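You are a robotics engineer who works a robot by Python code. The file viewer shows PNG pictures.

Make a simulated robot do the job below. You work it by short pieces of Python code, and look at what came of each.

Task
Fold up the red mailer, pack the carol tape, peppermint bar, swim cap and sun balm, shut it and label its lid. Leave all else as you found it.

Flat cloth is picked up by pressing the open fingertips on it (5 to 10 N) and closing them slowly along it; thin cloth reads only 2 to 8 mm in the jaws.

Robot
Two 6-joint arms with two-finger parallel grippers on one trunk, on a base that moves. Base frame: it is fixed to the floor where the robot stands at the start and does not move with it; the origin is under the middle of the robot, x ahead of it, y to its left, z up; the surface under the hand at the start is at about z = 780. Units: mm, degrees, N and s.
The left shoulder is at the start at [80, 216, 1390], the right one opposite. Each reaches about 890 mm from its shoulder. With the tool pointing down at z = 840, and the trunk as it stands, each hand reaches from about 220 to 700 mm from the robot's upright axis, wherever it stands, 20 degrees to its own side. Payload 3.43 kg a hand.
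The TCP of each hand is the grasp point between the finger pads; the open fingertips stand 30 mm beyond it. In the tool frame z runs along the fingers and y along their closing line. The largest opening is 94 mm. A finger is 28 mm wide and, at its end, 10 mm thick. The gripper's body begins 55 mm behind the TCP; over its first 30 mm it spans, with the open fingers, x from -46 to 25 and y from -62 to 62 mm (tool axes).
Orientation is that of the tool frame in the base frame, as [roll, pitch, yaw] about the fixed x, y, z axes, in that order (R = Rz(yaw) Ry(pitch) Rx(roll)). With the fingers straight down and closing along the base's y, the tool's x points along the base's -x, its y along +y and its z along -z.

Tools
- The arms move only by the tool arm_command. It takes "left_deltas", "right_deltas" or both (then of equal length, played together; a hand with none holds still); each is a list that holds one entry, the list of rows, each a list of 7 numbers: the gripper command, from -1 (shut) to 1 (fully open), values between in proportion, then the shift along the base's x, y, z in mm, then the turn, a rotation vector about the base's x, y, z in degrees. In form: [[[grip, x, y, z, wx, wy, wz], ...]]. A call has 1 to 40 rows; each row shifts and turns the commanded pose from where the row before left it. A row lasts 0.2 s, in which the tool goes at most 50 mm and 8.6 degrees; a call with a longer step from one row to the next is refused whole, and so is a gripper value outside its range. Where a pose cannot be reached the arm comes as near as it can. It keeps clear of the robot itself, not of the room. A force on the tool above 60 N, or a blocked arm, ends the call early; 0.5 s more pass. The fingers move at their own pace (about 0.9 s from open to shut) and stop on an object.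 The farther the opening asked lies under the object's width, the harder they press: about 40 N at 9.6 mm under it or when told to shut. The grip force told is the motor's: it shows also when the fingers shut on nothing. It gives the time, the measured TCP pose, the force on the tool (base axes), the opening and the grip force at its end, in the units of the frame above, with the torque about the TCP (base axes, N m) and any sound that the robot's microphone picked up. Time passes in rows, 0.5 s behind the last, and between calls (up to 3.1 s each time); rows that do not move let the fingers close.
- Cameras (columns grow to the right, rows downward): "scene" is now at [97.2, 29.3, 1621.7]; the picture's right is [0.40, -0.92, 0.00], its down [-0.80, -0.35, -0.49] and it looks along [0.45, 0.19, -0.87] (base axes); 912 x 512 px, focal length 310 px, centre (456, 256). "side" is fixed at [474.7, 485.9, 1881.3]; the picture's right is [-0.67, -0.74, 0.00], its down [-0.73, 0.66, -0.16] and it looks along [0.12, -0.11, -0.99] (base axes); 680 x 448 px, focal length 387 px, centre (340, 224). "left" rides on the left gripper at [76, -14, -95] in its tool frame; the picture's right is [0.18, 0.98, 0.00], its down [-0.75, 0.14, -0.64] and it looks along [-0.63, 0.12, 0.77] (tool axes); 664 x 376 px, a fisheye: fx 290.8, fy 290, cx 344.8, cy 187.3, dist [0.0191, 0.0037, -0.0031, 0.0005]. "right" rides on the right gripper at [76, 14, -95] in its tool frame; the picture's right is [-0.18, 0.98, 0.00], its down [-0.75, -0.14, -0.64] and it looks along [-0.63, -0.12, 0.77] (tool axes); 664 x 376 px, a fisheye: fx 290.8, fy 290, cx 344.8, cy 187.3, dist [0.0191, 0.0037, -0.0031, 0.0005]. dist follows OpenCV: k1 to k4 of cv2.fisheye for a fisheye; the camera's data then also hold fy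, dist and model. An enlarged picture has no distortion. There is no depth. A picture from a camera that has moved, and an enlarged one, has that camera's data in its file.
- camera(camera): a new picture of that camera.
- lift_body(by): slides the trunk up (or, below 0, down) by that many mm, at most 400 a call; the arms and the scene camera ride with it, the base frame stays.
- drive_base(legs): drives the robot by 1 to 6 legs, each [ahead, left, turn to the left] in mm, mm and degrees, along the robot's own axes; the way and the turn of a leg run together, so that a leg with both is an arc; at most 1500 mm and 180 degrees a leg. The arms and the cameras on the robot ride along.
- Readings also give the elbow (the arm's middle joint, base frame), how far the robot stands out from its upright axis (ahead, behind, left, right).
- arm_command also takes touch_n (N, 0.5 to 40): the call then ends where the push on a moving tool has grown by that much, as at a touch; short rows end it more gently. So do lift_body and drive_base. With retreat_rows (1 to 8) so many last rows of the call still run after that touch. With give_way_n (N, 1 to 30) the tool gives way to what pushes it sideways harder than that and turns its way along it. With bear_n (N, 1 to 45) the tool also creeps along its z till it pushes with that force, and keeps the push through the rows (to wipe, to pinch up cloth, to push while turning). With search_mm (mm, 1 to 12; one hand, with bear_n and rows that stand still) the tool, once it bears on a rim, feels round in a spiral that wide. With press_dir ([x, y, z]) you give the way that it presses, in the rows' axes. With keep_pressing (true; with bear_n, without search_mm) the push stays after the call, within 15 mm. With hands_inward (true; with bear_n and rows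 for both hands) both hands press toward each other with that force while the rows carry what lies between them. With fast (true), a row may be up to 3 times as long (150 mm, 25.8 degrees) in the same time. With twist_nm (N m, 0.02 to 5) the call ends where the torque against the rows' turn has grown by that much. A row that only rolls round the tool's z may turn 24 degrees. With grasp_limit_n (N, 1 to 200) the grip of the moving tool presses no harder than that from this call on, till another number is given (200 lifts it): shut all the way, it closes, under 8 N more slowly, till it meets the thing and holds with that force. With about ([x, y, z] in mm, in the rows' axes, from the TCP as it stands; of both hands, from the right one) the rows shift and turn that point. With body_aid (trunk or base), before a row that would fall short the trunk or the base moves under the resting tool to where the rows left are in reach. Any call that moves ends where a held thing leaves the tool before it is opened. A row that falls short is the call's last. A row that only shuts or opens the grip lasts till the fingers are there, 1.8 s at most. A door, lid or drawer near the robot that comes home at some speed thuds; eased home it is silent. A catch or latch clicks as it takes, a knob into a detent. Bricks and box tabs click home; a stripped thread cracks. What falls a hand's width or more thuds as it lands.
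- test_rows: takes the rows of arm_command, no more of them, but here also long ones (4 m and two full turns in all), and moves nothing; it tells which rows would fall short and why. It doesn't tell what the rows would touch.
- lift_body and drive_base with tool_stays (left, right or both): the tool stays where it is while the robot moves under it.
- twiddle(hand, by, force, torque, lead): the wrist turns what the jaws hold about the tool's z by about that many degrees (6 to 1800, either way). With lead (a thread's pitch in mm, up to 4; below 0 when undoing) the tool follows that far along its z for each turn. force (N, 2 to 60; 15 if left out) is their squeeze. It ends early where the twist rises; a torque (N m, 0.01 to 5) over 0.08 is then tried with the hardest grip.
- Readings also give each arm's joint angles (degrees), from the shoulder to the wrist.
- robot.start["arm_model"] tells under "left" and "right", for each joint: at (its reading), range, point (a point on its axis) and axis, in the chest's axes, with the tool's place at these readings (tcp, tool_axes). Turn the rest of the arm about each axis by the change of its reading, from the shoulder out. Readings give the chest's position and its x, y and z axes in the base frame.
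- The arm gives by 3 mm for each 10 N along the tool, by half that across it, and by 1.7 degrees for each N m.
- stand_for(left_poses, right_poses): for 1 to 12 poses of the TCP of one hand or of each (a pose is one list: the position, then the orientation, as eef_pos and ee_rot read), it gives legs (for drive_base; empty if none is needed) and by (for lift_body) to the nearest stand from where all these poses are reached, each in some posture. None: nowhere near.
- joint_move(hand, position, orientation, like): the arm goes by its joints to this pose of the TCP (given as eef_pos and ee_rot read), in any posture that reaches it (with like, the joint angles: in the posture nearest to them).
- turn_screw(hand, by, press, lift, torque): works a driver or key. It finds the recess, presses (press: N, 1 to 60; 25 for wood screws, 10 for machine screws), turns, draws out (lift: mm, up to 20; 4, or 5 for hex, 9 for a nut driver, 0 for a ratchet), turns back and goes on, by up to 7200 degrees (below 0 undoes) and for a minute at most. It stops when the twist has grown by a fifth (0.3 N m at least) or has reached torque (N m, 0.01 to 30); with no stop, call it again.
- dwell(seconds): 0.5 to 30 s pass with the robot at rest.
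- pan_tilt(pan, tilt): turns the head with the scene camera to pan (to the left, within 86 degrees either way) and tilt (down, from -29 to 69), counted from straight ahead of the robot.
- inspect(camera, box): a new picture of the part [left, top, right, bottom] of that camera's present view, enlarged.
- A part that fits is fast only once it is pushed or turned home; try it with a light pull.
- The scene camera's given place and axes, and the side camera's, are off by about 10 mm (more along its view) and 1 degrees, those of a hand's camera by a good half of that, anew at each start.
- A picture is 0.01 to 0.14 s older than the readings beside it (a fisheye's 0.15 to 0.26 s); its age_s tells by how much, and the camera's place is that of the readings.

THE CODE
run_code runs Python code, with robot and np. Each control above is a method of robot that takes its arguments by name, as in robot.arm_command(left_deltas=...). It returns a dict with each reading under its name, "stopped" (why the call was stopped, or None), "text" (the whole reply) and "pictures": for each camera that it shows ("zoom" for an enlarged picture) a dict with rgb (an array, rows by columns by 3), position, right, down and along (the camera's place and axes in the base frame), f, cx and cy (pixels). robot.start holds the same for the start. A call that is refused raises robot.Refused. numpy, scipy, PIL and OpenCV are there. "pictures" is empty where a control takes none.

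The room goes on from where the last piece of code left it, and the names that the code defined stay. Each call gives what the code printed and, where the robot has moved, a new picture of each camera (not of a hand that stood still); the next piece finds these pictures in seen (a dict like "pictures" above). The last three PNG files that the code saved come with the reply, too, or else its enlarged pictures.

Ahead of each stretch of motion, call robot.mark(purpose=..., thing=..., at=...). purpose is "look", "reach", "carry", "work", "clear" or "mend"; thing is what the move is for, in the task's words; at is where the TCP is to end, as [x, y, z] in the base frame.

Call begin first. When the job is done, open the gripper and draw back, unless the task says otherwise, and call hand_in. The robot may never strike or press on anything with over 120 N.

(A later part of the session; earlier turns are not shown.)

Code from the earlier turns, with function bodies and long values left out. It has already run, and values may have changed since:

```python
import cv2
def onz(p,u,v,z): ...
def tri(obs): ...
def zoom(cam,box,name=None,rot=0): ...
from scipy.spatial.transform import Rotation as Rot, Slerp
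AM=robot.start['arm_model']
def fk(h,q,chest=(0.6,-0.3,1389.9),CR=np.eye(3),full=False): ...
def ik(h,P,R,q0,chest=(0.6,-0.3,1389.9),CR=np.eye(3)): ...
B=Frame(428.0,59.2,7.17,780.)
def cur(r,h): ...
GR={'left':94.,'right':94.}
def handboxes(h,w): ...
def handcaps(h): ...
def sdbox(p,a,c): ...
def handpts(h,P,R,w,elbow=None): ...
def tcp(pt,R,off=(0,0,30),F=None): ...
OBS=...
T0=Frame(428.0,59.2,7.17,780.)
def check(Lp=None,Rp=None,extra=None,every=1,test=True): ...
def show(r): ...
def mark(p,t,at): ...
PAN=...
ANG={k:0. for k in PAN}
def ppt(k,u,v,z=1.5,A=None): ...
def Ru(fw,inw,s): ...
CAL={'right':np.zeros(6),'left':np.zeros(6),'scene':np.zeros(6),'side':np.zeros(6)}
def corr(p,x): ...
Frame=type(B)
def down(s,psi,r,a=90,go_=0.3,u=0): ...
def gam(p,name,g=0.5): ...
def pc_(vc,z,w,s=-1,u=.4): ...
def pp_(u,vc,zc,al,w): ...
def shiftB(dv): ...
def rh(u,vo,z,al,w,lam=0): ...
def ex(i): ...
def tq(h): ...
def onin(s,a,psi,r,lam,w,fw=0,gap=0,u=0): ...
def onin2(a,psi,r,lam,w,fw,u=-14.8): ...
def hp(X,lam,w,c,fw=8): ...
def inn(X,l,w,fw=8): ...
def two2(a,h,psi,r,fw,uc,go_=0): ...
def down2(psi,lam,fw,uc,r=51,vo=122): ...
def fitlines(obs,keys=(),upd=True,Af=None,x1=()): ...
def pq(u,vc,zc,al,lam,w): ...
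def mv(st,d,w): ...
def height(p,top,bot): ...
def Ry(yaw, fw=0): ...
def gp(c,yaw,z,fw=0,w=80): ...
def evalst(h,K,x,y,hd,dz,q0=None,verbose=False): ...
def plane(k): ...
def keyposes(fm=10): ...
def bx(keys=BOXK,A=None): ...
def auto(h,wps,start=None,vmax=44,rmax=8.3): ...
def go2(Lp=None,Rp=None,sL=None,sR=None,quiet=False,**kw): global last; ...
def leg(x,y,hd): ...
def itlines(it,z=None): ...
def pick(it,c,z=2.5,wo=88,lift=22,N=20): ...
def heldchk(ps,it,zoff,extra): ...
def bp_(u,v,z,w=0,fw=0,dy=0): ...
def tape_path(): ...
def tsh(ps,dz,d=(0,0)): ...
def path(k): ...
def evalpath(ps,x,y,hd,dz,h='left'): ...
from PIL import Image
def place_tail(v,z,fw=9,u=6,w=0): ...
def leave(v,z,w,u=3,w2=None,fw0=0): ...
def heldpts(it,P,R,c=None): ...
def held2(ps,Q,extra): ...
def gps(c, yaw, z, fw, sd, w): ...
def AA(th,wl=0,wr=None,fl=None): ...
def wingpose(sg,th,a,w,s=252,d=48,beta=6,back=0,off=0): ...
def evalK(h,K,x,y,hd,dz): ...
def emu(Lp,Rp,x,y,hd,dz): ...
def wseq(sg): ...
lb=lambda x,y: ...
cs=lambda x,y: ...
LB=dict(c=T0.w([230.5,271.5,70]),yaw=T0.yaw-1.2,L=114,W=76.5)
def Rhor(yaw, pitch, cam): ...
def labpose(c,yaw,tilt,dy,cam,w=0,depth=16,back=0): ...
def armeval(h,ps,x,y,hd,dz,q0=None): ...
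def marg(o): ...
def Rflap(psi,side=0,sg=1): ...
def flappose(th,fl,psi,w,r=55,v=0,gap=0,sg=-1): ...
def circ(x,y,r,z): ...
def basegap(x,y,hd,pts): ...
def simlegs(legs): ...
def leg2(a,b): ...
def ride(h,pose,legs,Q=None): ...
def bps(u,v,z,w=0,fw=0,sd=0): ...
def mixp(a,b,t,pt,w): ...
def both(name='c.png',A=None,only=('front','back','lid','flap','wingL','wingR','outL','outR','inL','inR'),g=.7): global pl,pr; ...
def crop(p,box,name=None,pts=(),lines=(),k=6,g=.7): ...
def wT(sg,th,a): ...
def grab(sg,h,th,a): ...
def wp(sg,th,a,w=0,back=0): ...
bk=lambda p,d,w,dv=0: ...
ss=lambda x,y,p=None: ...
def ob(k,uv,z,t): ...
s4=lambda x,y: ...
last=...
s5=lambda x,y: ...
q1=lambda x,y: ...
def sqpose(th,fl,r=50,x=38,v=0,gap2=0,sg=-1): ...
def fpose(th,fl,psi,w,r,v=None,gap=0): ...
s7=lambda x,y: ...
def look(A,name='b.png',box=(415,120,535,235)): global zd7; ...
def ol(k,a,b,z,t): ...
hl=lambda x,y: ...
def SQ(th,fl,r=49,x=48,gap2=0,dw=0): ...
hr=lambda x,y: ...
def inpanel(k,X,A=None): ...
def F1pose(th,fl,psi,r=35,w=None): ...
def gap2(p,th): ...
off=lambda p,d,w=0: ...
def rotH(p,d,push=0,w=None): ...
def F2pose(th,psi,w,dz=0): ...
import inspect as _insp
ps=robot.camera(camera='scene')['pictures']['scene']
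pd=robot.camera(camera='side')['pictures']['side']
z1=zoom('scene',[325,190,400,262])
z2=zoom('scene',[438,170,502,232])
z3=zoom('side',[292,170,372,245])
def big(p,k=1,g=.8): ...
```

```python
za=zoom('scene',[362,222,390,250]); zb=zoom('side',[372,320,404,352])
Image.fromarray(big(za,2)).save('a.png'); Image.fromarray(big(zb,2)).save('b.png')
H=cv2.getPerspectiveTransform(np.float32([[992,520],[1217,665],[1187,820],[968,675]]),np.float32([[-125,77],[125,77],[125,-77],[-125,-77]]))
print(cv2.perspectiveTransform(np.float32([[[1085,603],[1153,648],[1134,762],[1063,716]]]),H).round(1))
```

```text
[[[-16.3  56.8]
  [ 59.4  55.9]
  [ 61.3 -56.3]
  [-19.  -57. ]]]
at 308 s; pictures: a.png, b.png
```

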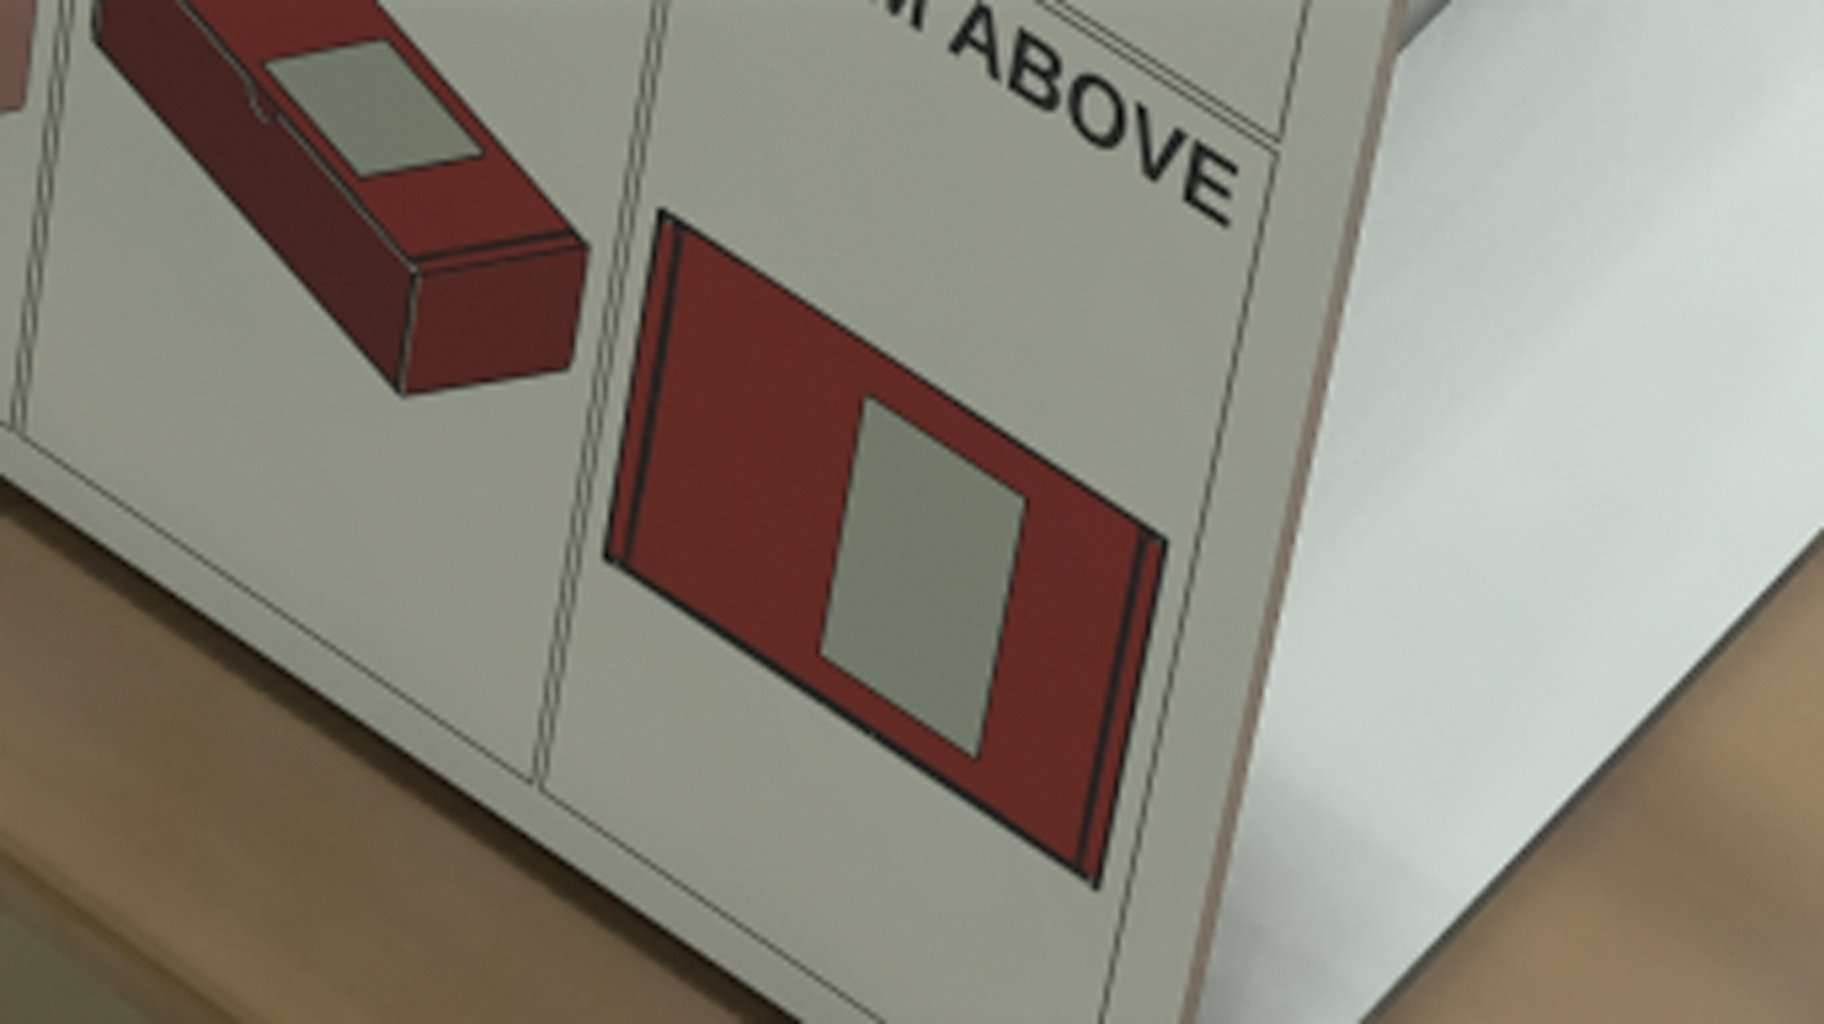

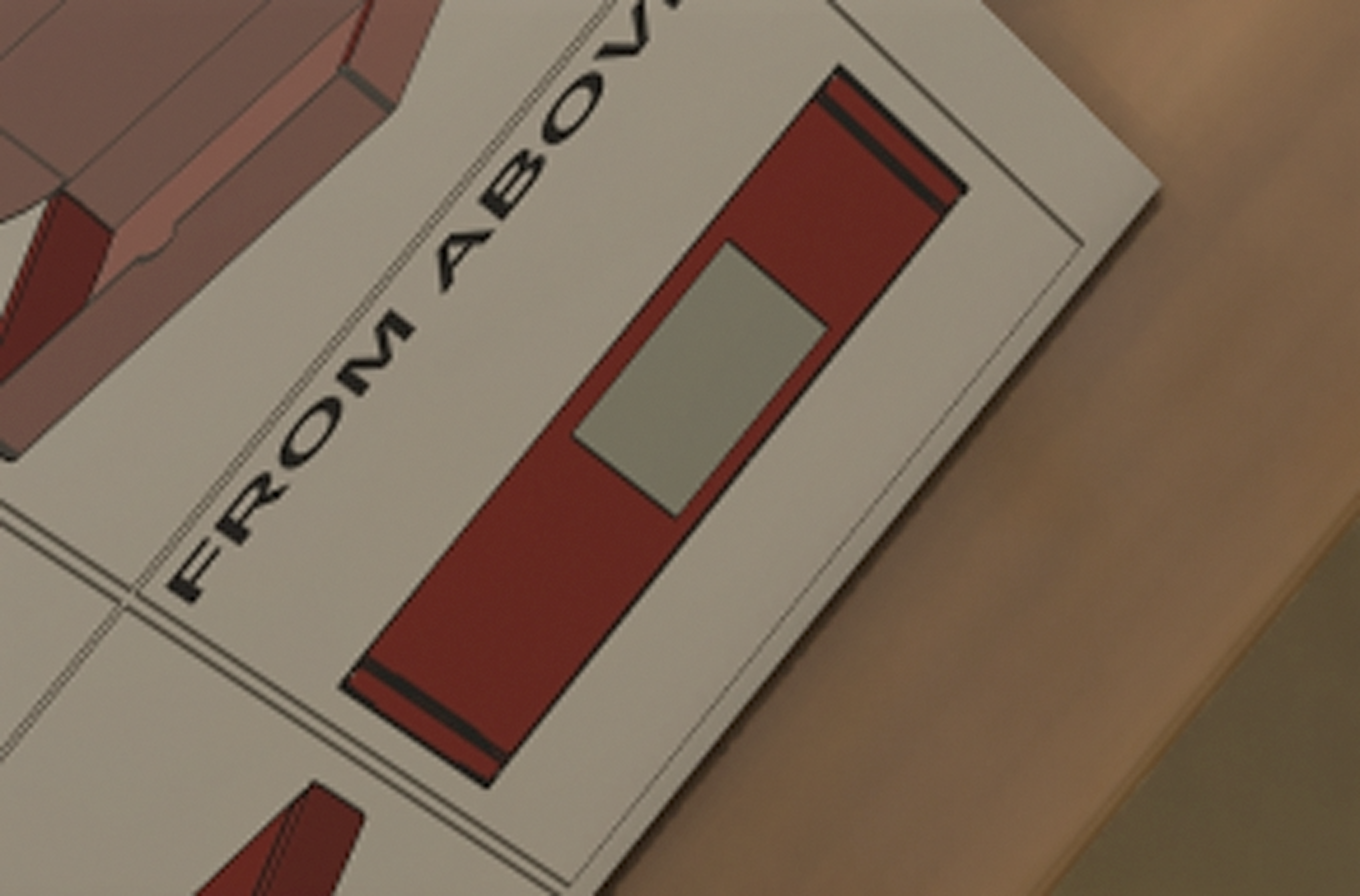

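```python
ANG.update(lid=89.5,flap=90,wingL=90,wingR=90)
Ac=AA(0,90,90,90); print(Ac)
for k in ('front','back','lid','outL','outR','inL','inR','stripL'):
    P=np.array([ppt(k,u,v,1.5,Ac) for u,v in PAN[k][3]]); print(k,P.min(0).round(1),P.max(0).round(1))
Wb=124; Db=77
for src,lab in (([[661,207],[1168,541],[1097,890],[603,556]],[[866,396],[1026,499],[977,759],[819,655]]),([[339,686],[838,65],[969,188],[488,788]],[[572,435],[728,240],[829,326],[676,518]])):
    H=cv2.getPerspectiveTransform(np.float32(src),np.float32([[-Wb,Db],[Wb,Db],[Wb,-Db],[-Wb,-Db]]))
    q=cv2.perspectiveTransform(np.float32([lab]),H)[0]; print(q.round(1).tolist(),q.mean(0))
```

```text
{'base': 0.0, 'front': np.float64(91.1941379445751), 'back': 90.5, 'lid': 89.5, 'flap': 90, 'feL': 90, 'beL': 90, 'wingL': 90, 'outL': 90, 'stripL': 80, 'inL': 100, 'feR': 90, 'beR': 90, 'wingR': 90, 'outR': 90, 'stripR': 80, 'inR': 100}
front [ -76.  -115.     1.5] [-74.5 115.   73.5]
back [  74.9 -115.     1.5] [ 75.5 115.   74.5]
lid [ -72.1 -107.    74.5] [ 74.9 107.   74.5]
outL [-76.5 118.    1.5] [ 76.5 118.   74.5]
outR [ -76.5 -118.     1.5] [  76.5 -118.    74.5]
inL [-72.5 111.1   5.2] [ 72.5 111.1  75.7]
inR [ -72.5 -111.1    5.2] [  72.5 -111.1   75.7]
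stripL [-73.  111.1  74.5] [ 73.  118.   75.7]
[[-18.100000381469727, 56.20000076293945], [59.900001525878906, 57.20000076293945], [60.5, -57.099998474121094], [-18.100000381469727, -58.099998474121094]] [21.1 -0.5]
[[-18.0, 56.70000076293945], [60.099998474121094, 57.099998474121094], [60.5, -56.70000076293945], [-18.399999618530273, -57.400001525878906]] [21.1 -0.1]
at 308 s; pictures: none, as the robot has not moved
```

```python
np.set_printoptions(precision=1,suppress=True,linewidth=170)
print(np.array(AM['left']['range']).tolist())
lidc=B.w([-2,-20.4,76.5]); x0,y0,h0=last['robot x, y, heading']; x0,y0=-16,-168.7
for cam in (-1,1):
  for dy in (0,-8,-15,8):
    for dz in (-20,-50,-80,-110):
        pk=[labpose(LB['c'],LB['yaw'],0,dy,cam,back=b) for b in (50,0)]
        ly=[labpose(lidc+[0,0,h],B.yaw,10,dy,cam,back=b) for h,b in ((30,0),(0,0),(0,30))]
        o1=armeval('left',pk,x0,y0,h0,dz,[0,20,0,60,-60,40,150 if cam<0 else -30]); o2=armeval('left',ly,x0,y0,h0,dz,[0,20,0,100,90,40,0 if cam<0 else -160])
        if cam<0 or dz==-50: print(cam,dy,dz,'pick',round(marg(o1)),o1[1],'lay',round(marg(o2)),o2[1],o2[2][3:5])
```

```text
[[-107.0, 107.0], [-66.0, 124.0], [0.0, 0.0], [2.0, 147.0], [-164.0, 164.0], [-115.0, 115.0], [-172.0, 172.0]]
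-1 0 -20 pick -8 [  1.1  12.5  50.7 399.7 478.4 -41.4 119.1] lay 11 [  0.   92.5  40.9 251.2 200.7  93.2   4.6] [270.6 191.1]
-1 0 -50 pick 21 [  0.   41.   39.4 347.4 439.3 -54.  136.7] lay 11 [  0.   99.1  41.5 256.6 200.8  99.3  -3.5] [276.4 191.3]
-1 0 -80 pick 33 [  0.   53.4  35.  329.  425.1 -63.5 148.6] lay 11 [  0.  105.1  42.6 260.  200.9 105.  -11.3] [280.1 191.2]
-1 0 -110 pick 43 [  0.   62.6  32.5 318.  416.6 -73.1 160.2] lay 11 [  0.  110.8  44.2 261.5 201.  110.4 -18.7] [281.6 191.2]
-1 -8 -20 pick -176 [ 10.7  12.5  54.  411.4 494.2 -53.9 127.4] lay 26 [  0.   94.7  26.9 259.2 211.5  90.    6.5] [280.8 205.7]
-1 -8 -50 pick 10 [  0.   29.8  50.4 383.  473.2 -60.7 138.6] lay 26 [  0.  101.3  27.3 264.4 211.6 100.3  -5.1] [286.3 205.8]
-1 -8 -80 pick 26 [  0.   46.1  45.9 356.  453.  -69.3 151.5] lay 26 [  0.  107.3  28.7 267.9 211.7 109.9 -16. ] [290. 206.]
-1 -8 -110 pick 37 [  0.   56.6  43.7 342.  442.4 -76.6 161.7] lay 26 [  0.  113.   30.9 269.5 211.7 118.4 -25.7] [291.8 206. ]
-1 -15 -20 pick -382 [ 21.   12.5  57.1 420.8 508.3 -63.  133.1] lay 38 [  0.   95.7  13.6 259.2 220.8  82.9  12.2] [278.8 218.1]
-1 -15 -50 pick -62 [  5.   12.5  59.8 427.9 513.3 -63.7 134.6] lay 38 [  0.  102.2  13.9 264.  220.6 104.5 -10. ] [283.8 218. ]
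-1 -15 -80 pick 16 [  0.   35.9  55.5 388.2 484.1 -71.9 150.1] lay 38 [  0.  108.3  16.1 267.2 220.5 122.6 -28.6] [287.2 218. ]
-1 -15 -110 pick 29 [  0.   49.   53.2 368.5 469.5 -78.2 160.7] lay 38 [  0.  114.1  19.4 268.7 220.4 135.4 -42.2] [289. 218.]
-1 8 -20 pick 9 [  0.   29.5  38.9 353.4 437.9 -31.3 115.3] lay -1 [  0.   89.1  53.5 236.3 190.9  94.8   4. ] [251.1 178.6]
-1 8 -50 pick 27 [  0.   46.8  30.  324.5 415.6 -40.7 126.7] lay -1 [  0.   95.7  54.1 241.6 190.9  98.8  -2.7] [256.7 178.6]
-1 8 -80 pick 38 [  0.   57.8  24.6 309.5 403.7 -51.4 138.8] lay -1 [  0.  101.8  55.1 244.9 190.9 102.6  -9.2] [260.1 178.6]
-1 8 -110 pick 46 [  0.   66.4  21.1 300.2 396.2 -64.8 153.2] lay -1 [  0.  107.4  56.4 246.2 190.9 106.1 -15.5] [261.2 178.7]
1 0 -50 pick 21 [  0.   41.1  39.4 347.3 439.2 -54.  -43.2] lay -503 [  15.9   95.3   40.8  255.7  200.8   89.4 -172. ] [275.9 191.3]
1 -8 -50 pick 10 [  0.   29.9  50.4 382.9 473.1 -60.7 -41.3] lay -419 [  12.2   98.3   26.6  263.7  211.5   88.  -172. ] [285.8 205.7]
1 -15 -50 pick -61 [  5.   12.5  59.8 427.9 513.3 -63.7 -45.4] lay -341 [   8.6  100.2   13.2  263.4  220.5   86.8 -172. ] [283.2 217.9]
1 8 -50 pick 27 [  0.   46.8  30.  324.4 415.5 -40.7 -53.3] lay -573 [  18.8   91.3   53.7  240.1  190.9   90.7 -172. ] [255.6 178.7]
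at 308 s; pictures: none, as the robot has not moved
```

```python
DY=-4; DZ=-61; DROP=104.2-DZ
ch=np.array(last['chest position']); CR=np.array(last['chest axes']).T
pre=labpose(LB['c']+[0,0,20],LB['yaw'],0,DY,-1,w=40,back=60)
preH=(pre[0]+[0,0,DROP],pre[1],40)
qpre,e=ik('left',*preH[:2],[0,20,0,60,-60,40,150],ch,CR); print(qpre,e)
q0=np.array(last['left_joint angles'])
for t in np.linspace(0,1,11):
    q=q0+t*(qpre-q0); P,R,J=fk('left',q,ch,CR,True); X=T0.b(handpts('left',P,R,60,J[3]))
    print(round(t,1),q,'tip T0',T0.b(P+30*R[:,2]),'zmin',X[:,2].min().round(),{k:round(sdbox(X,np.array(a),np.array(c)).min()) for k,(a,c) in OBS.items() if k.startswith(('card','disp')) and k!='card2'})
# right hand press options at the lowered trunk
for nm,R in (('vert u',Ru(0,0.01,-1)),('lean8',Ru(0,8,-1)),('lean fw8',Ru(8,0.01,-1))):
    ps_=[(tcp([u,v,77],R),R,0) for u,v in ((48,-20),(0,-20),(-48,-20),(48,5),(-48,-45))]
    o=armeval('right',ps_,x0,y0,h0,DZ,last['right_joint angles']); print(nm,round(marg(o))); print(o)
```

```text
[ 25.2  11.6   0.   64.6 -75.   43.5 159.7] 4.408866007815289e-13
0.0 [-29.5   6.5   0.   85.1  -3.6 -82.2 -67.9] tip T0 [-15.4 -65.9  99.1] zmin 92.0 {'card': 344, 'disp': 294, 'cardlow': 353, 'cardmid': 339}
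0.1 [-24.    7.    0.   83.1 -10.7 -69.6 -45.1] tip T0 [ 44.9  -9.9 106.2] zmin 90.0 {'card': 316, 'disp': 212, 'cardlow': 322, 'cardmid': 311}
0.2 [-18.6   7.5   0.   81.  -17.9 -57.1 -22.4] tip T0 [ 94.1  49.8 123.9] zmin 100.0 {'card': 280, 'disp': 148, 'cardlow': 296, 'cardmid': 284}
0.3 [-13.1   8.    0.   79.  -25.  -44.5   0.4] tip T0 [131.1 108.  149.2] zmin 124.0 {'card': 229, 'disp': 112, 'cardlow': 266, 'cardmid': 234}
0.4 [ -7.6   8.5   0.   76.9 -32.2 -31.9  23.2] tip T0 [156.2 160.  178.7] zmin 153.0 {'card': 186, 'disp': 107, 'cardlow': 232, 'cardmid': 194}
0.5 [ -2.1   9.    0.   74.9 -39.3 -19.4  45.9] tip T0 [170.9 203.1 208.4] zmin 156.0 {'card': 144, 'disp': 122, 'cardlow': 208, 'cardmid': 163}
0.6 [  3.3   9.5   0.   72.8 -46.4  -6.8  68.7] tip T0 [176.8 235.7 234.4] zmin 171.0 {'card': 107, 'disp': 135, 'cardlow': 188, 'cardmid': 137}
0.7 [  8.8  10.    0.   70.8 -53.6   5.8  91.5] tip T0 [175.2 257.9 253.5] zmin 189.0 {'card': 80, 'disp': 145, 'cardlow': 169, 'cardmid': 107}
0.8 [ 14.3  10.6   0.   68.7 -60.7  18.4 114.2] tip T0 [166.9 271.1 263.7] zmin 204.0 {'card': 63, 'disp': 150, 'cardlow': 145, 'cardmid': 80}
0.9 [ 19.7  11.1   0.   66.7 -67.9  30.9 137. ] tip T0 [152.  277.1 264. ] zmin 200.0 {'card': 48, 'disp': 150, 'cardlow': 120, 'cardmid': 61}
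1.0 [ 25.2  11.6   0.   64.6 -75.   43.5 159.7] tip T0 [129.8 277.8 255.2] zmin 197.0 {'card': 38, 'disp': 149, 'cardlow': 97, 'cardmid': 46}
vert u -18
[[   0.    78.7 -107.8  281.3  376.8    0.   -60.7]
 [   0.    89.5 -111.8  253.   339.1    0.   -57.9]
 [   0.    98.6 -114.9  229.6  303.4    0.   -54.6]
 [   0.    75.1 -106.3  281.5  378.3    0.   -58.4]
 [   2.8  101.8 -115.   230.4  302.     0.   -57.4]]
lean8 8
[[   0.    82.5 -105.4  281.5  375.7    7.5  -61.8]
 [   0.    93.1 -108.8  253.8  338.1    7.4  -58.7]
 [   0.   102.2 -111.3  231.4  302.6    7.3  -55.3]
 [   0.    79.4 -103.9  281.1  376.2    7.2  -59.5]
 [   0.   104.8 -112.3  233.1  303.1    7.6  -58.1]]
lean fw8 14
[[   0.    85.9 -103.4  261.2  350.6   -4.2  -60.1]
 [   0.    95.6 -107.   236.2  314.2   -4.7  -57.4]
 [   0.   103.9 -109.8  217.1  280.3   -5.2  -54.1]
 [   0.    82.5 -102.3  261.1  352.1   -4.5  -57.7]
 [   0.   106.9 -110.3  219.4  280.    -4.9  -56.8]]
at 308 s; pictures: none, as the robot has not moved
```

```python
def jp(t,dz=0,w=60):
    P,R=fk('left',q0+t*(qpre-q0),ch,CR); return (P+[0,0,dz],R,w)
Lp=auto('left',[jp(.06,20,76),jp(.17,30,60),jp(.3,22,40)])
Rw=Ru(10,14,-1); rwait=(tcp([72,-105,122],Rw),Rw,0)
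r0=(*cur(last,'right'),0)
Rp=auto('right',[(tcp([102,-14,92],r0[1]),r0[1],0,3),(*rwait,len(Lp)-3)])
check(Lp,Rp,extra=bx(('lid','back','front','outL','outR'),Ac))
print([B.b(p[0]+30*p[1][:,2]).round().tolist() for p in Lp]); print([B.b(p[0]+30*p[1][:,2]).round().tolist() for p in Rp])
```

```text
left n 11 ikerr 0.0 qmin [-29.4   5.9   0.   83.6 -23.4 -80.3 -62.6] qmax [-13.1   7.8   0.   88.5  -5.1 -48.2  -1.9] dq 10.3 step 28.7 8.2
   {'lid': (24, 0), 'front': (24, 0)}
right n 11 ikerr 0.0 qmin [-12.2  16.2   0.   35.9  11.1 -78.4 -81.9] qmax [ -6.5  31.8   0.   75.1  24.2 -53.5 -76.1] dq 7.7 step 19.7 1.3
   {'lid': (4, 0), 'back': (4, 0)}
   hands apart 31 at 0
    every row is in reach
[[-49.0, 10.0, 103.0], [-34.0, 22.0, 113.0], [-18.0, 36.0, 122.0], [-3.0, 49.0, 129.0], [13.0, 64.0, 135.0], [29.0, 81.0, 142.0], [44.0, 97.0, 148.0], [61.0, 118.0, 155.0], [78.0, 142.0, 162.0], [93.0, 161.0, 168.0], [99.0, 170.0, 171.0]]
[[97.0, -8.0, 59.0], [101.0, -11.0, 78.0], [102.0, -14.0, 92.0], [100.0, -21.0, 98.0], [97.0, -32.0, 104.0], [92.0, -47.0, 109.0], [86.0, -63.0, 114.0], [81.0, -78.0, 117.0], [76.0, -91.0, 120.0], [73.0, -101.0, 122.0], [72.0, -105.0, 122.0]]
at 308 s; pictures: scene, side
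```

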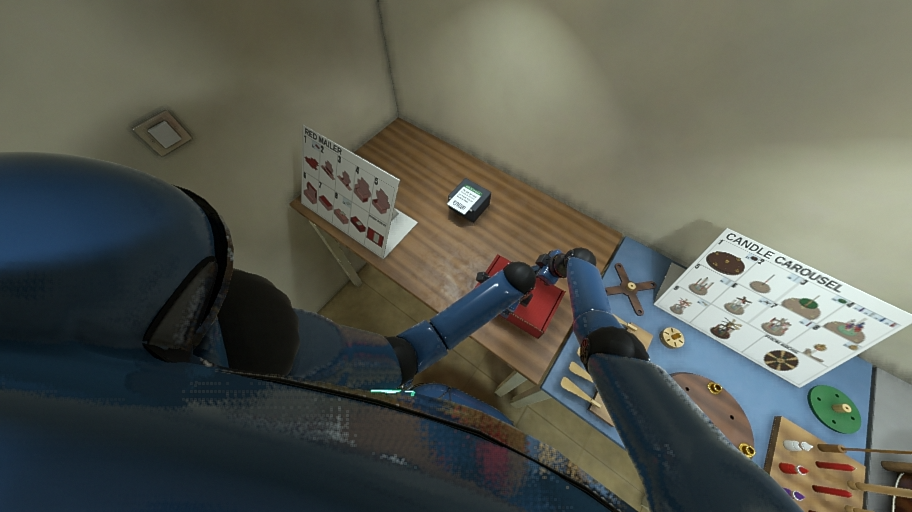

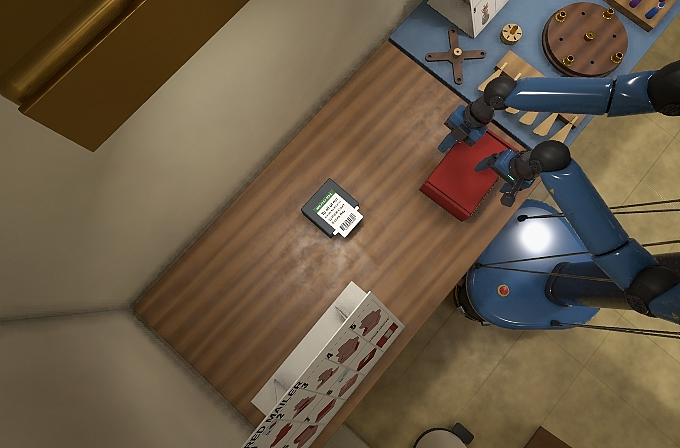

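```python
mark('clear','red mailer',Lp[-1][0])
go2(Lp,Rp)
ch=np.array(last['chest position']); CR=np.array(last['chest axes']).T; print(last['left_joint angles'],last['right_joint angles'])
DROP=ch[2]-1390-DZ; preH=(pre[0]+[0,0,DROP],pre[1],40)
qpre,e=ik('left',*preH[:2],[0,20,0,60,-60,40,150],ch,CR); print(qpre,e,DROP)
mark('reach','label',pre[0])
last=robot.joint_move(hand='left',position=[float(x) for x in preH[0]],orientation=[float(x) for x in Rot.from_matrix(preH[1]).as_euler('xyz',degrees=True)],like=[float(x) for x in qpre])
show(last); print(last['left_joint angles'],last['left_elbow'])
```

```text
left tcp [526.7 173.3 973.9] tip(box) [100.8 171.4 173.7] rot [148.4  37.8 163.6] F(box) [-0.1  0.5  0.5] w 39.5 gf 0.0
right tcp [ 565.  -101.4  931.4] tip(box) [  72.2 -105.4  122.7] rot [-170.    13.7  -78. ] F(box) [0.2 0.3 0.1] w 0.0 gf 0.1
stopped: None | t 310.9 | chest [-16.3, -168.8, 1494.2] | left joints allow a turn about the tool's z of: [170.0, -170.0] right joints allow a turn about the tool's z of: [240.0, -90.0] stops so far: 3, the hardest at 76 N
[-12.5, 7.8, 0.0, 83.8, -22.6, -48.5, -2.8] [-6.8, 16.2, 0.0, 75.2, 11.0, -78.5, -76.5]
[ 25.2  11.6   0.   64.5 -75.   43.5 159.7] 4.670365174852449e-13 165.20000000000005
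left tcp [ 492.1  349.6 1035. ] tip(box) [107.6 339.7 254.9] rot [-90.2  -0.1 -88. ] F(box) [-0.2 -0.7 -0.1] w 39.5 gf 0.0
right tcp [ 565.  -101.1  930.2] tip(box) [  72.2 -105.1  121.5] rot [-170.    13.7  -78. ] F(box) [ 0.5  0.2 -0.2] w 0.0 gf 0.1
stopped: None | t 315.0 | chest [-16.0, -168.7, 1494.2] | stops so far: 3, the hardest at 76 N
[25.4, 11.6, 0.0, 64.8, -75.5, 43.5, 160.4] [74.2, 134.8, 1147.5]
at 315 s; pictures: scene, right, left, side
```

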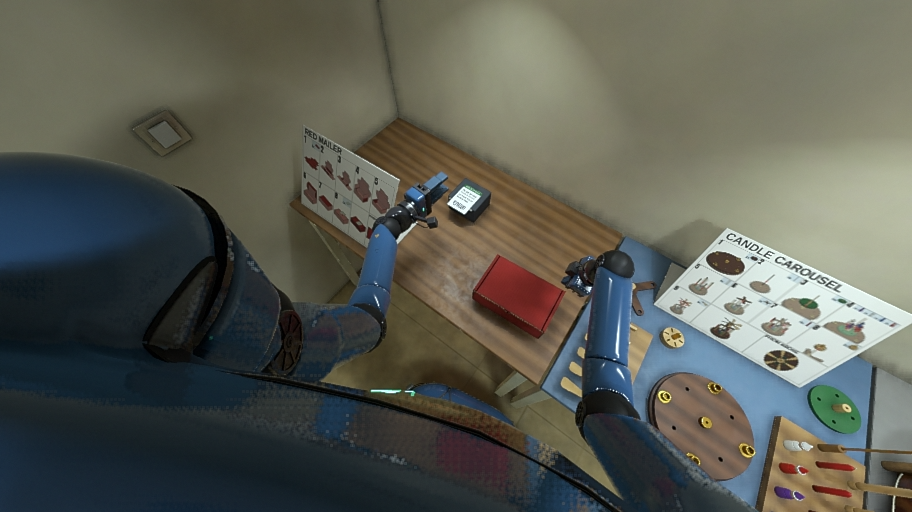

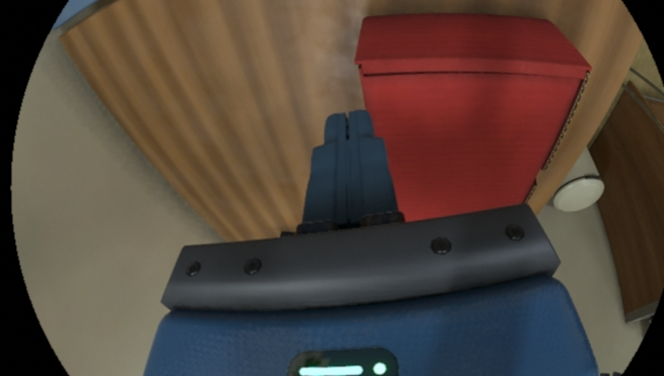

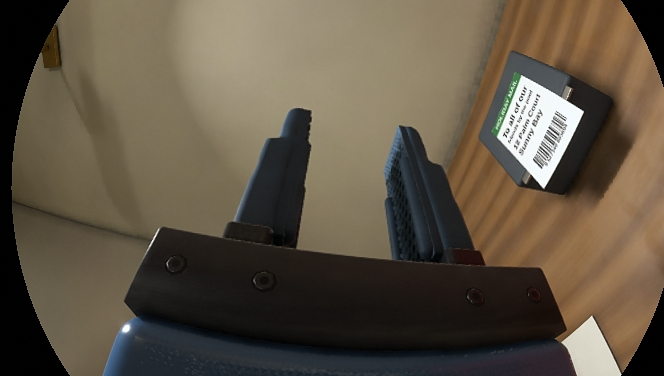

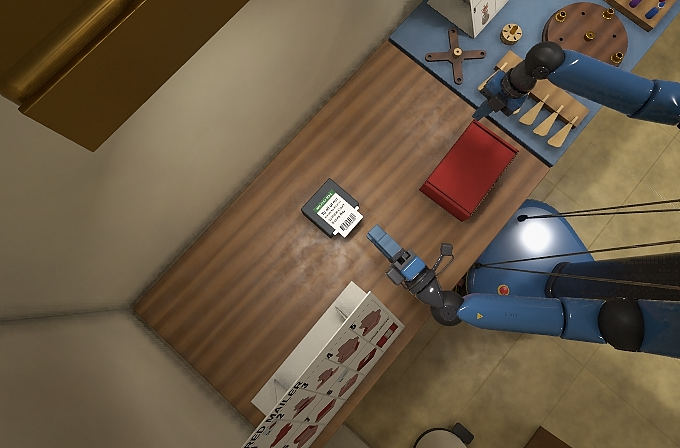

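```python
zs=zoom('scene',[465,250,572,342]); zd=zoom('side',[412,115,525,228]); zl1=corr(zoom('left',[470,40,620,200]),CAL['left'])
Image.fromarray(big(zs,2,.7)).save('a.png'); Image.fromarray(big(zd,2,.7)).save('b.png'); Image.fromarray(big(zl1,2,.9)).save('c.png')
```

```text
at 315 s; pictures: a.png, b.png, c.png
```

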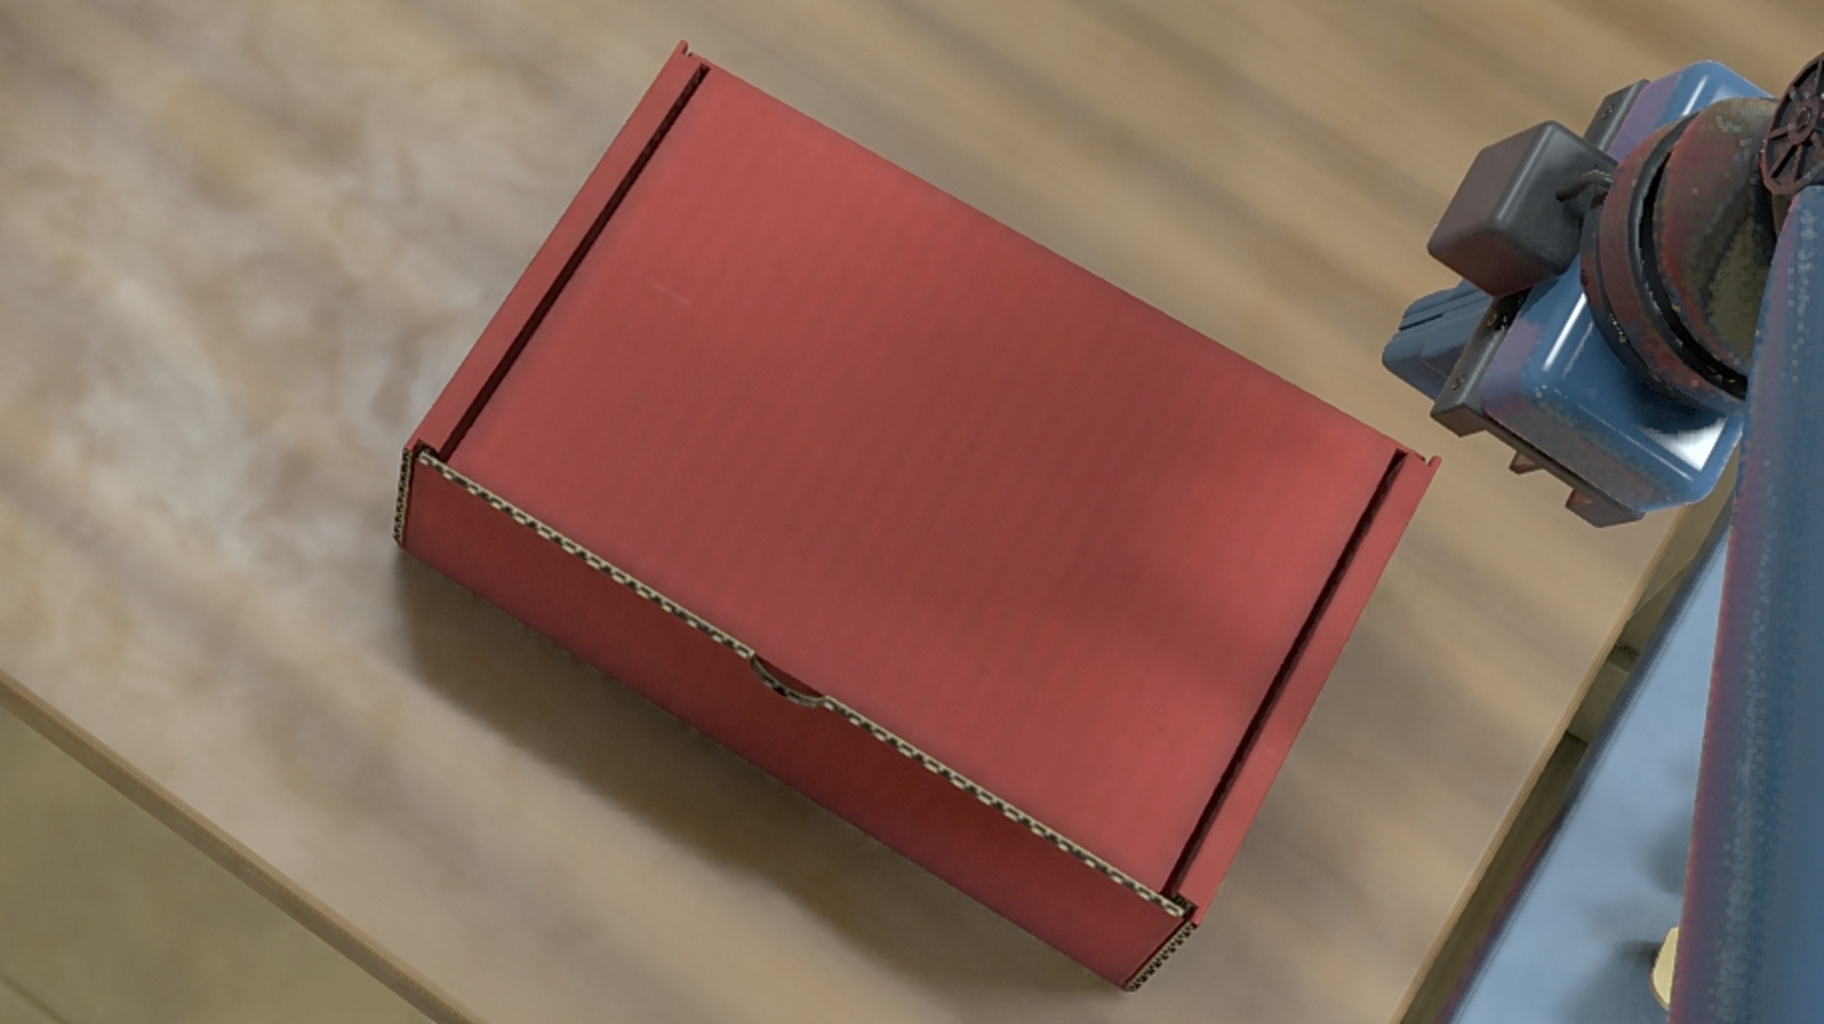

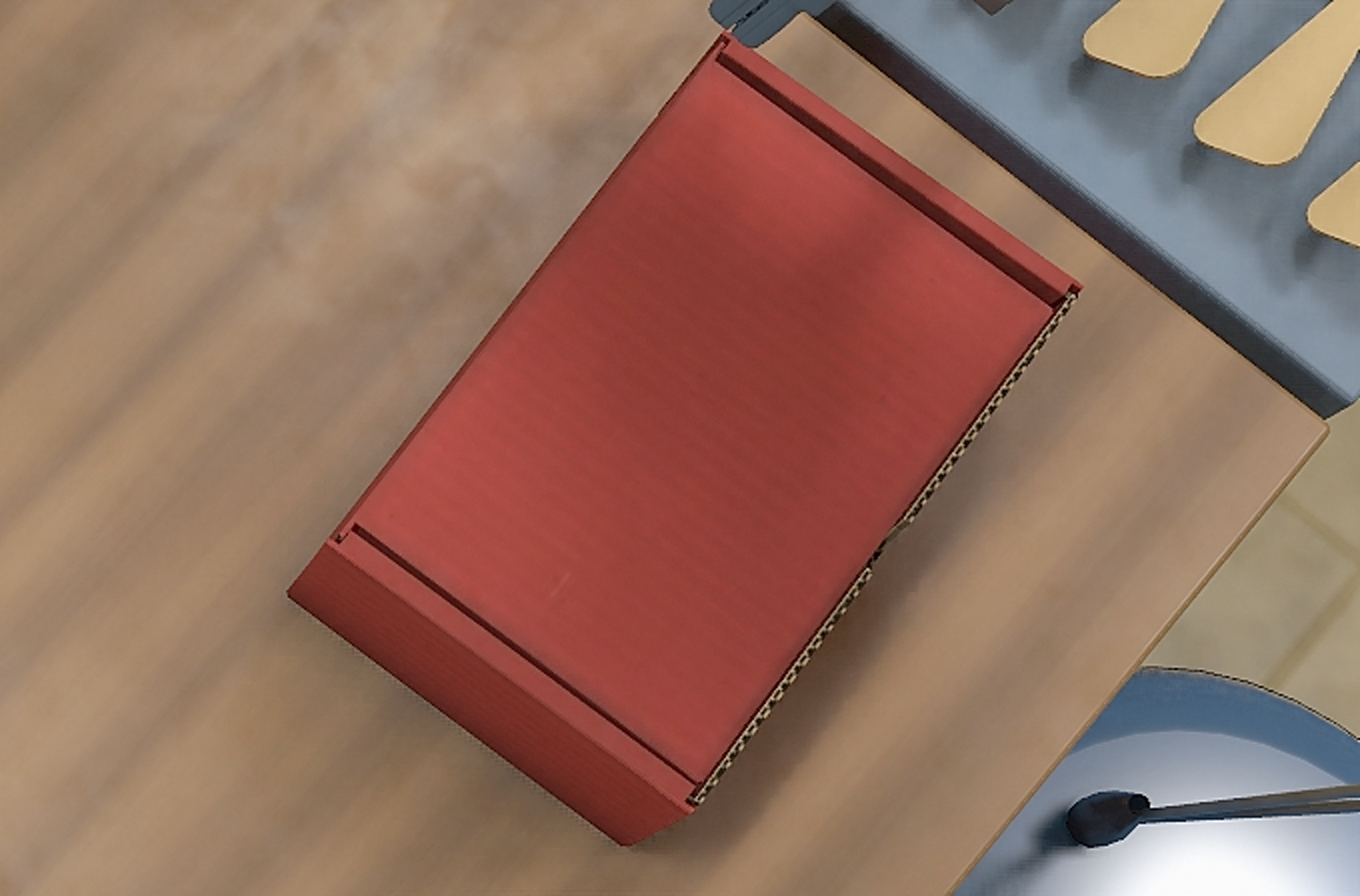

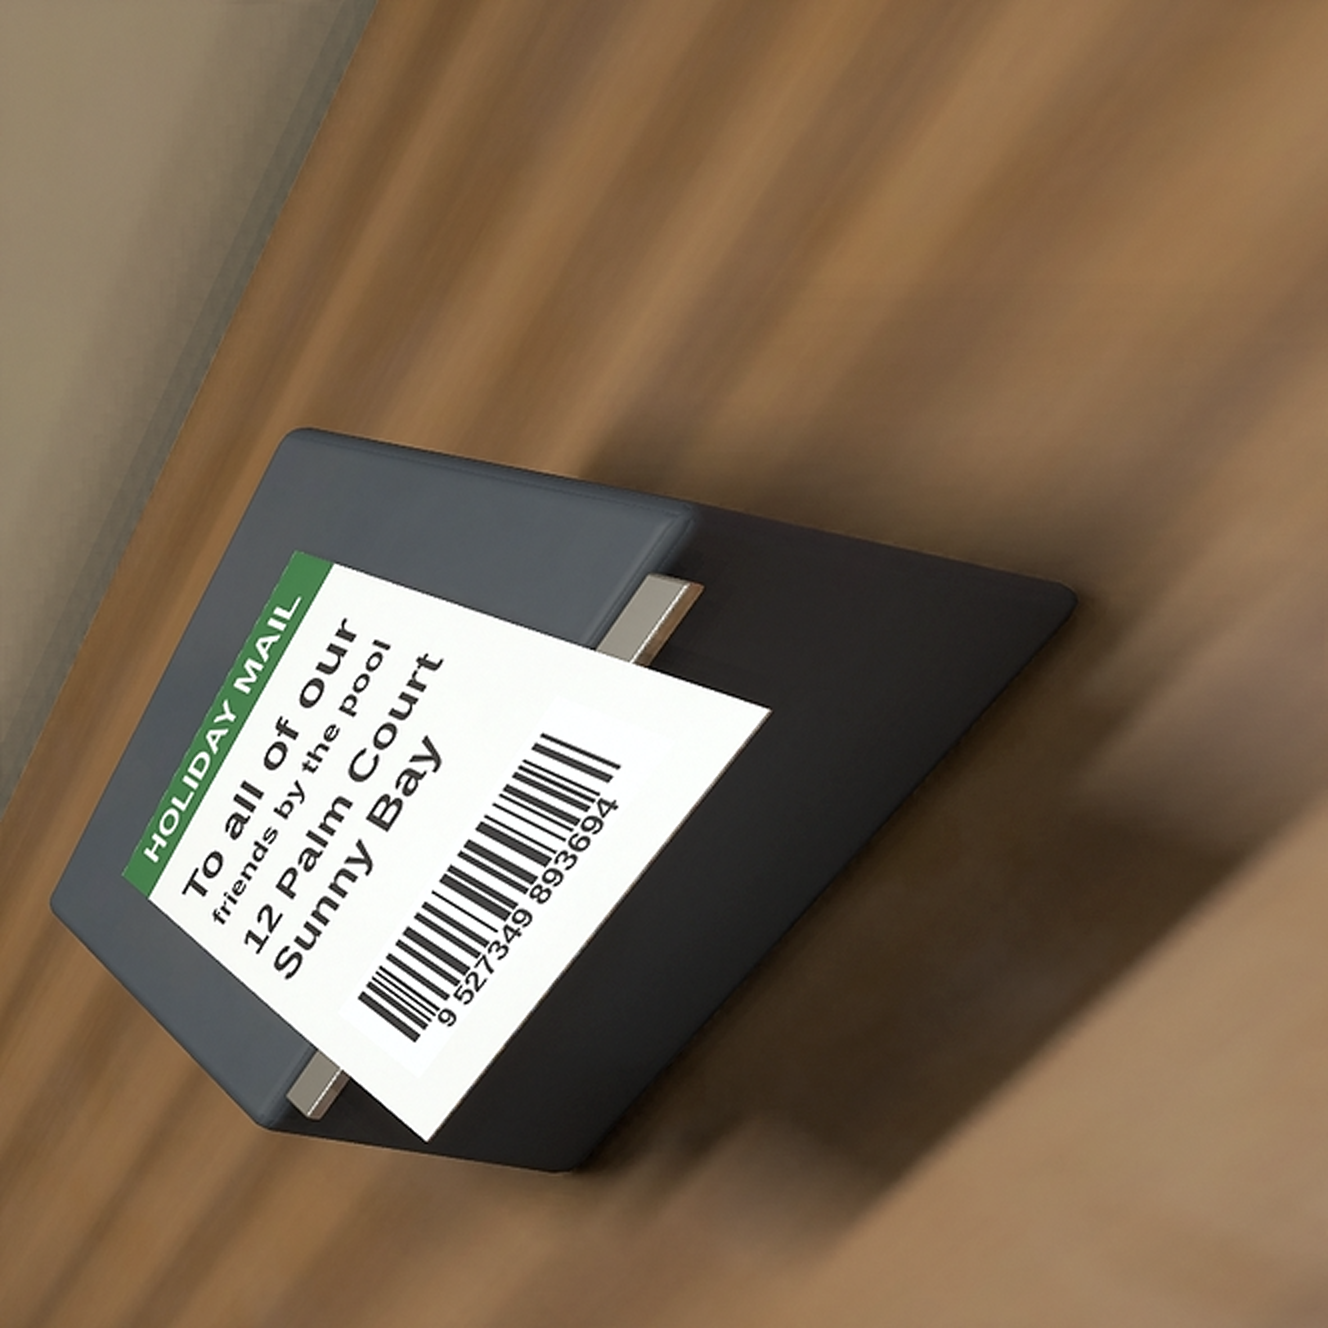

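```python
def hz(h,box):
    p0=robot.camera(camera=h)['pictures'][h]; p1=corr(p0,CAL[h]); z=dict(zoom(h,box))
    C0=np.stack([p0['right'],p0['down'],p0['along']],1); C1=np.stack([p1['right'],p1['down'],p1['along']],1); M=C1@np.linalg.inv(C0)
    for k in ('right','down','along'): z[k]=M@np.array(z[k])
    z['position']=np.array(p1['position']); return z
zl1=hz('left',[470,40,620,200])
px=lambda p,x,y,k=2:(p,(x+.5)/k-.5,(y+.5)/k-.5)
bs=[(682,41),(1441,460),(1203,920),(404,447)]; bd=[(328,542),(728,33),(1082,287),(692,812)]
for a,b in zip(bs,bd):
    X,r=tri([px(zs,*a),px(zd,*b)]); print('box',B.b(X),np.round(r,1),'| onz scene',B.b(onz(*px(zs,*a),856.5)),'side',B.b(onz(*px(zd,*b),856.5)))
ls=[(843,236),(1122,391),(822,731),(537,561)]; ld=[(455,475),(678,233),(1054,558),(833,807)]; ll=[(121,877),(297,550),(771,711),(428,1141)]
LF=Frame(LB['c'][0],LB['c'][1],LB['yaw'])
for a,b,c in zip(ls,ld,ll):
    X,r=tri([px(z2,*a),px(z3,*b),px(zl1,*c)]); print('label',LF.b(X),np.round(r,1),'| onz',LF.b(onz(*px(z2,*a),850)),LF.b(onz(*px(z3,*b),850)),LF.b(onz(*px(zl1,*c),850)))
```

```text
box [ 74.4 113.6  60.1] [1.1 1.1] | onz scene [ 66.1 110.1  76.5] side [ 73.9 120.3  76.5]
box [  69.1 -128.9   56. ] [0.2 0.2] | onz scene [  57.7 -126.5   76.5] side [  69.6 -117.1   76.5]
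box [ -84.8 -124.5   58.3] [0.7 0.7] | onz scene [ -92.3 -122.1   76.5] side [ -81.4 -114.6   76.5]
box [-81.  117.6  63.8] [0.1 0.1] | onz scene [-86.  115.5  76.5] side [-78.9 121.9  76.5]
label [62.  34.  68.8] [5.2 5.1 3.1] | onz [60.7 27.7 70. ] [59.  38.5 70. ] [65.5 35.2 70. ]
label [ 62.2 -42.9  68.1] [4.  5.7 3.4] | onz [ 60.2 -48.   70. ] [ 59.4 -37.3  70. ] [ 65.  -44.1  70. ]
label [-51.8 -42.9  65.3] [3.  4.5 2.6] | onz [-54.6 -48.   70. ] [-54.8 -38.4  70. ] [-52.4 -43.9  70. ]
label [-52.6  34.   67.1] [4.4 4.2 2.3] | onz [-53.7  28.1  70. ] [-55.6  37.5  70. ] [-52.3  34.4  70. ]
at 315 s; pictures: 777_zoom.png
```

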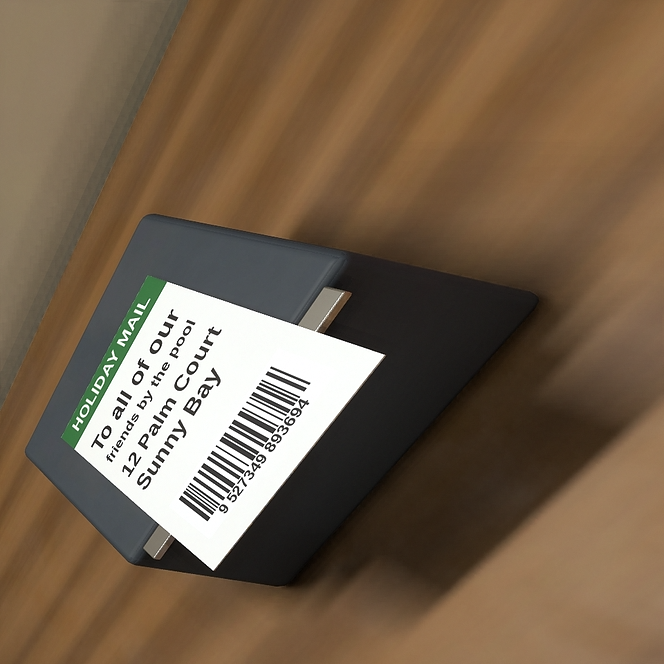

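```python
print(armeval('right',[rwait],x0,y0,h0,DZ,last['right_joint angles']))
mark('reach','label',pre[0])
last=robot.lift_body(by=-165,tool_stays='right'); show(last); print(last['left_joint angles'],last['right_joint angles'])
zl2=hz('left',[290,20,450,180]); Image.fromarray(big(zl2,2,.8)).save('c.png')
```

```text
[[   0.    99.4 -106.2  287.3  376.4   11.3  -71. ]]
left tcp [493.3 350.9 870.2] tip(box) [109.  340.8  90.1] rot [-90.2  -0.1 -88. ] F(box) [-0.2 -0.9 -0.1] w 39.5 gf 0.2
right tcp [564.6 -99.6 931. ] tip(box) [  72.1 -103.6  122.3] rot [-170.1   13.7  -78. ] F(box) [-0.   0.5 -0.2] w 0.0 gf 0.1
stopped: None | t 317.9 | chest [-14.5, -171.0, 1329.0] | stops so far: 3, the hardest at 76 N
[25.3, 11.5, 0.0, 65.0, -75.6, 43.4, 160.4] [-7.0, 20.4, 0.0, 99.2, 11.2, -106.2, -71.0]
at 318 s; pictures: scene, left, side, c.png
```

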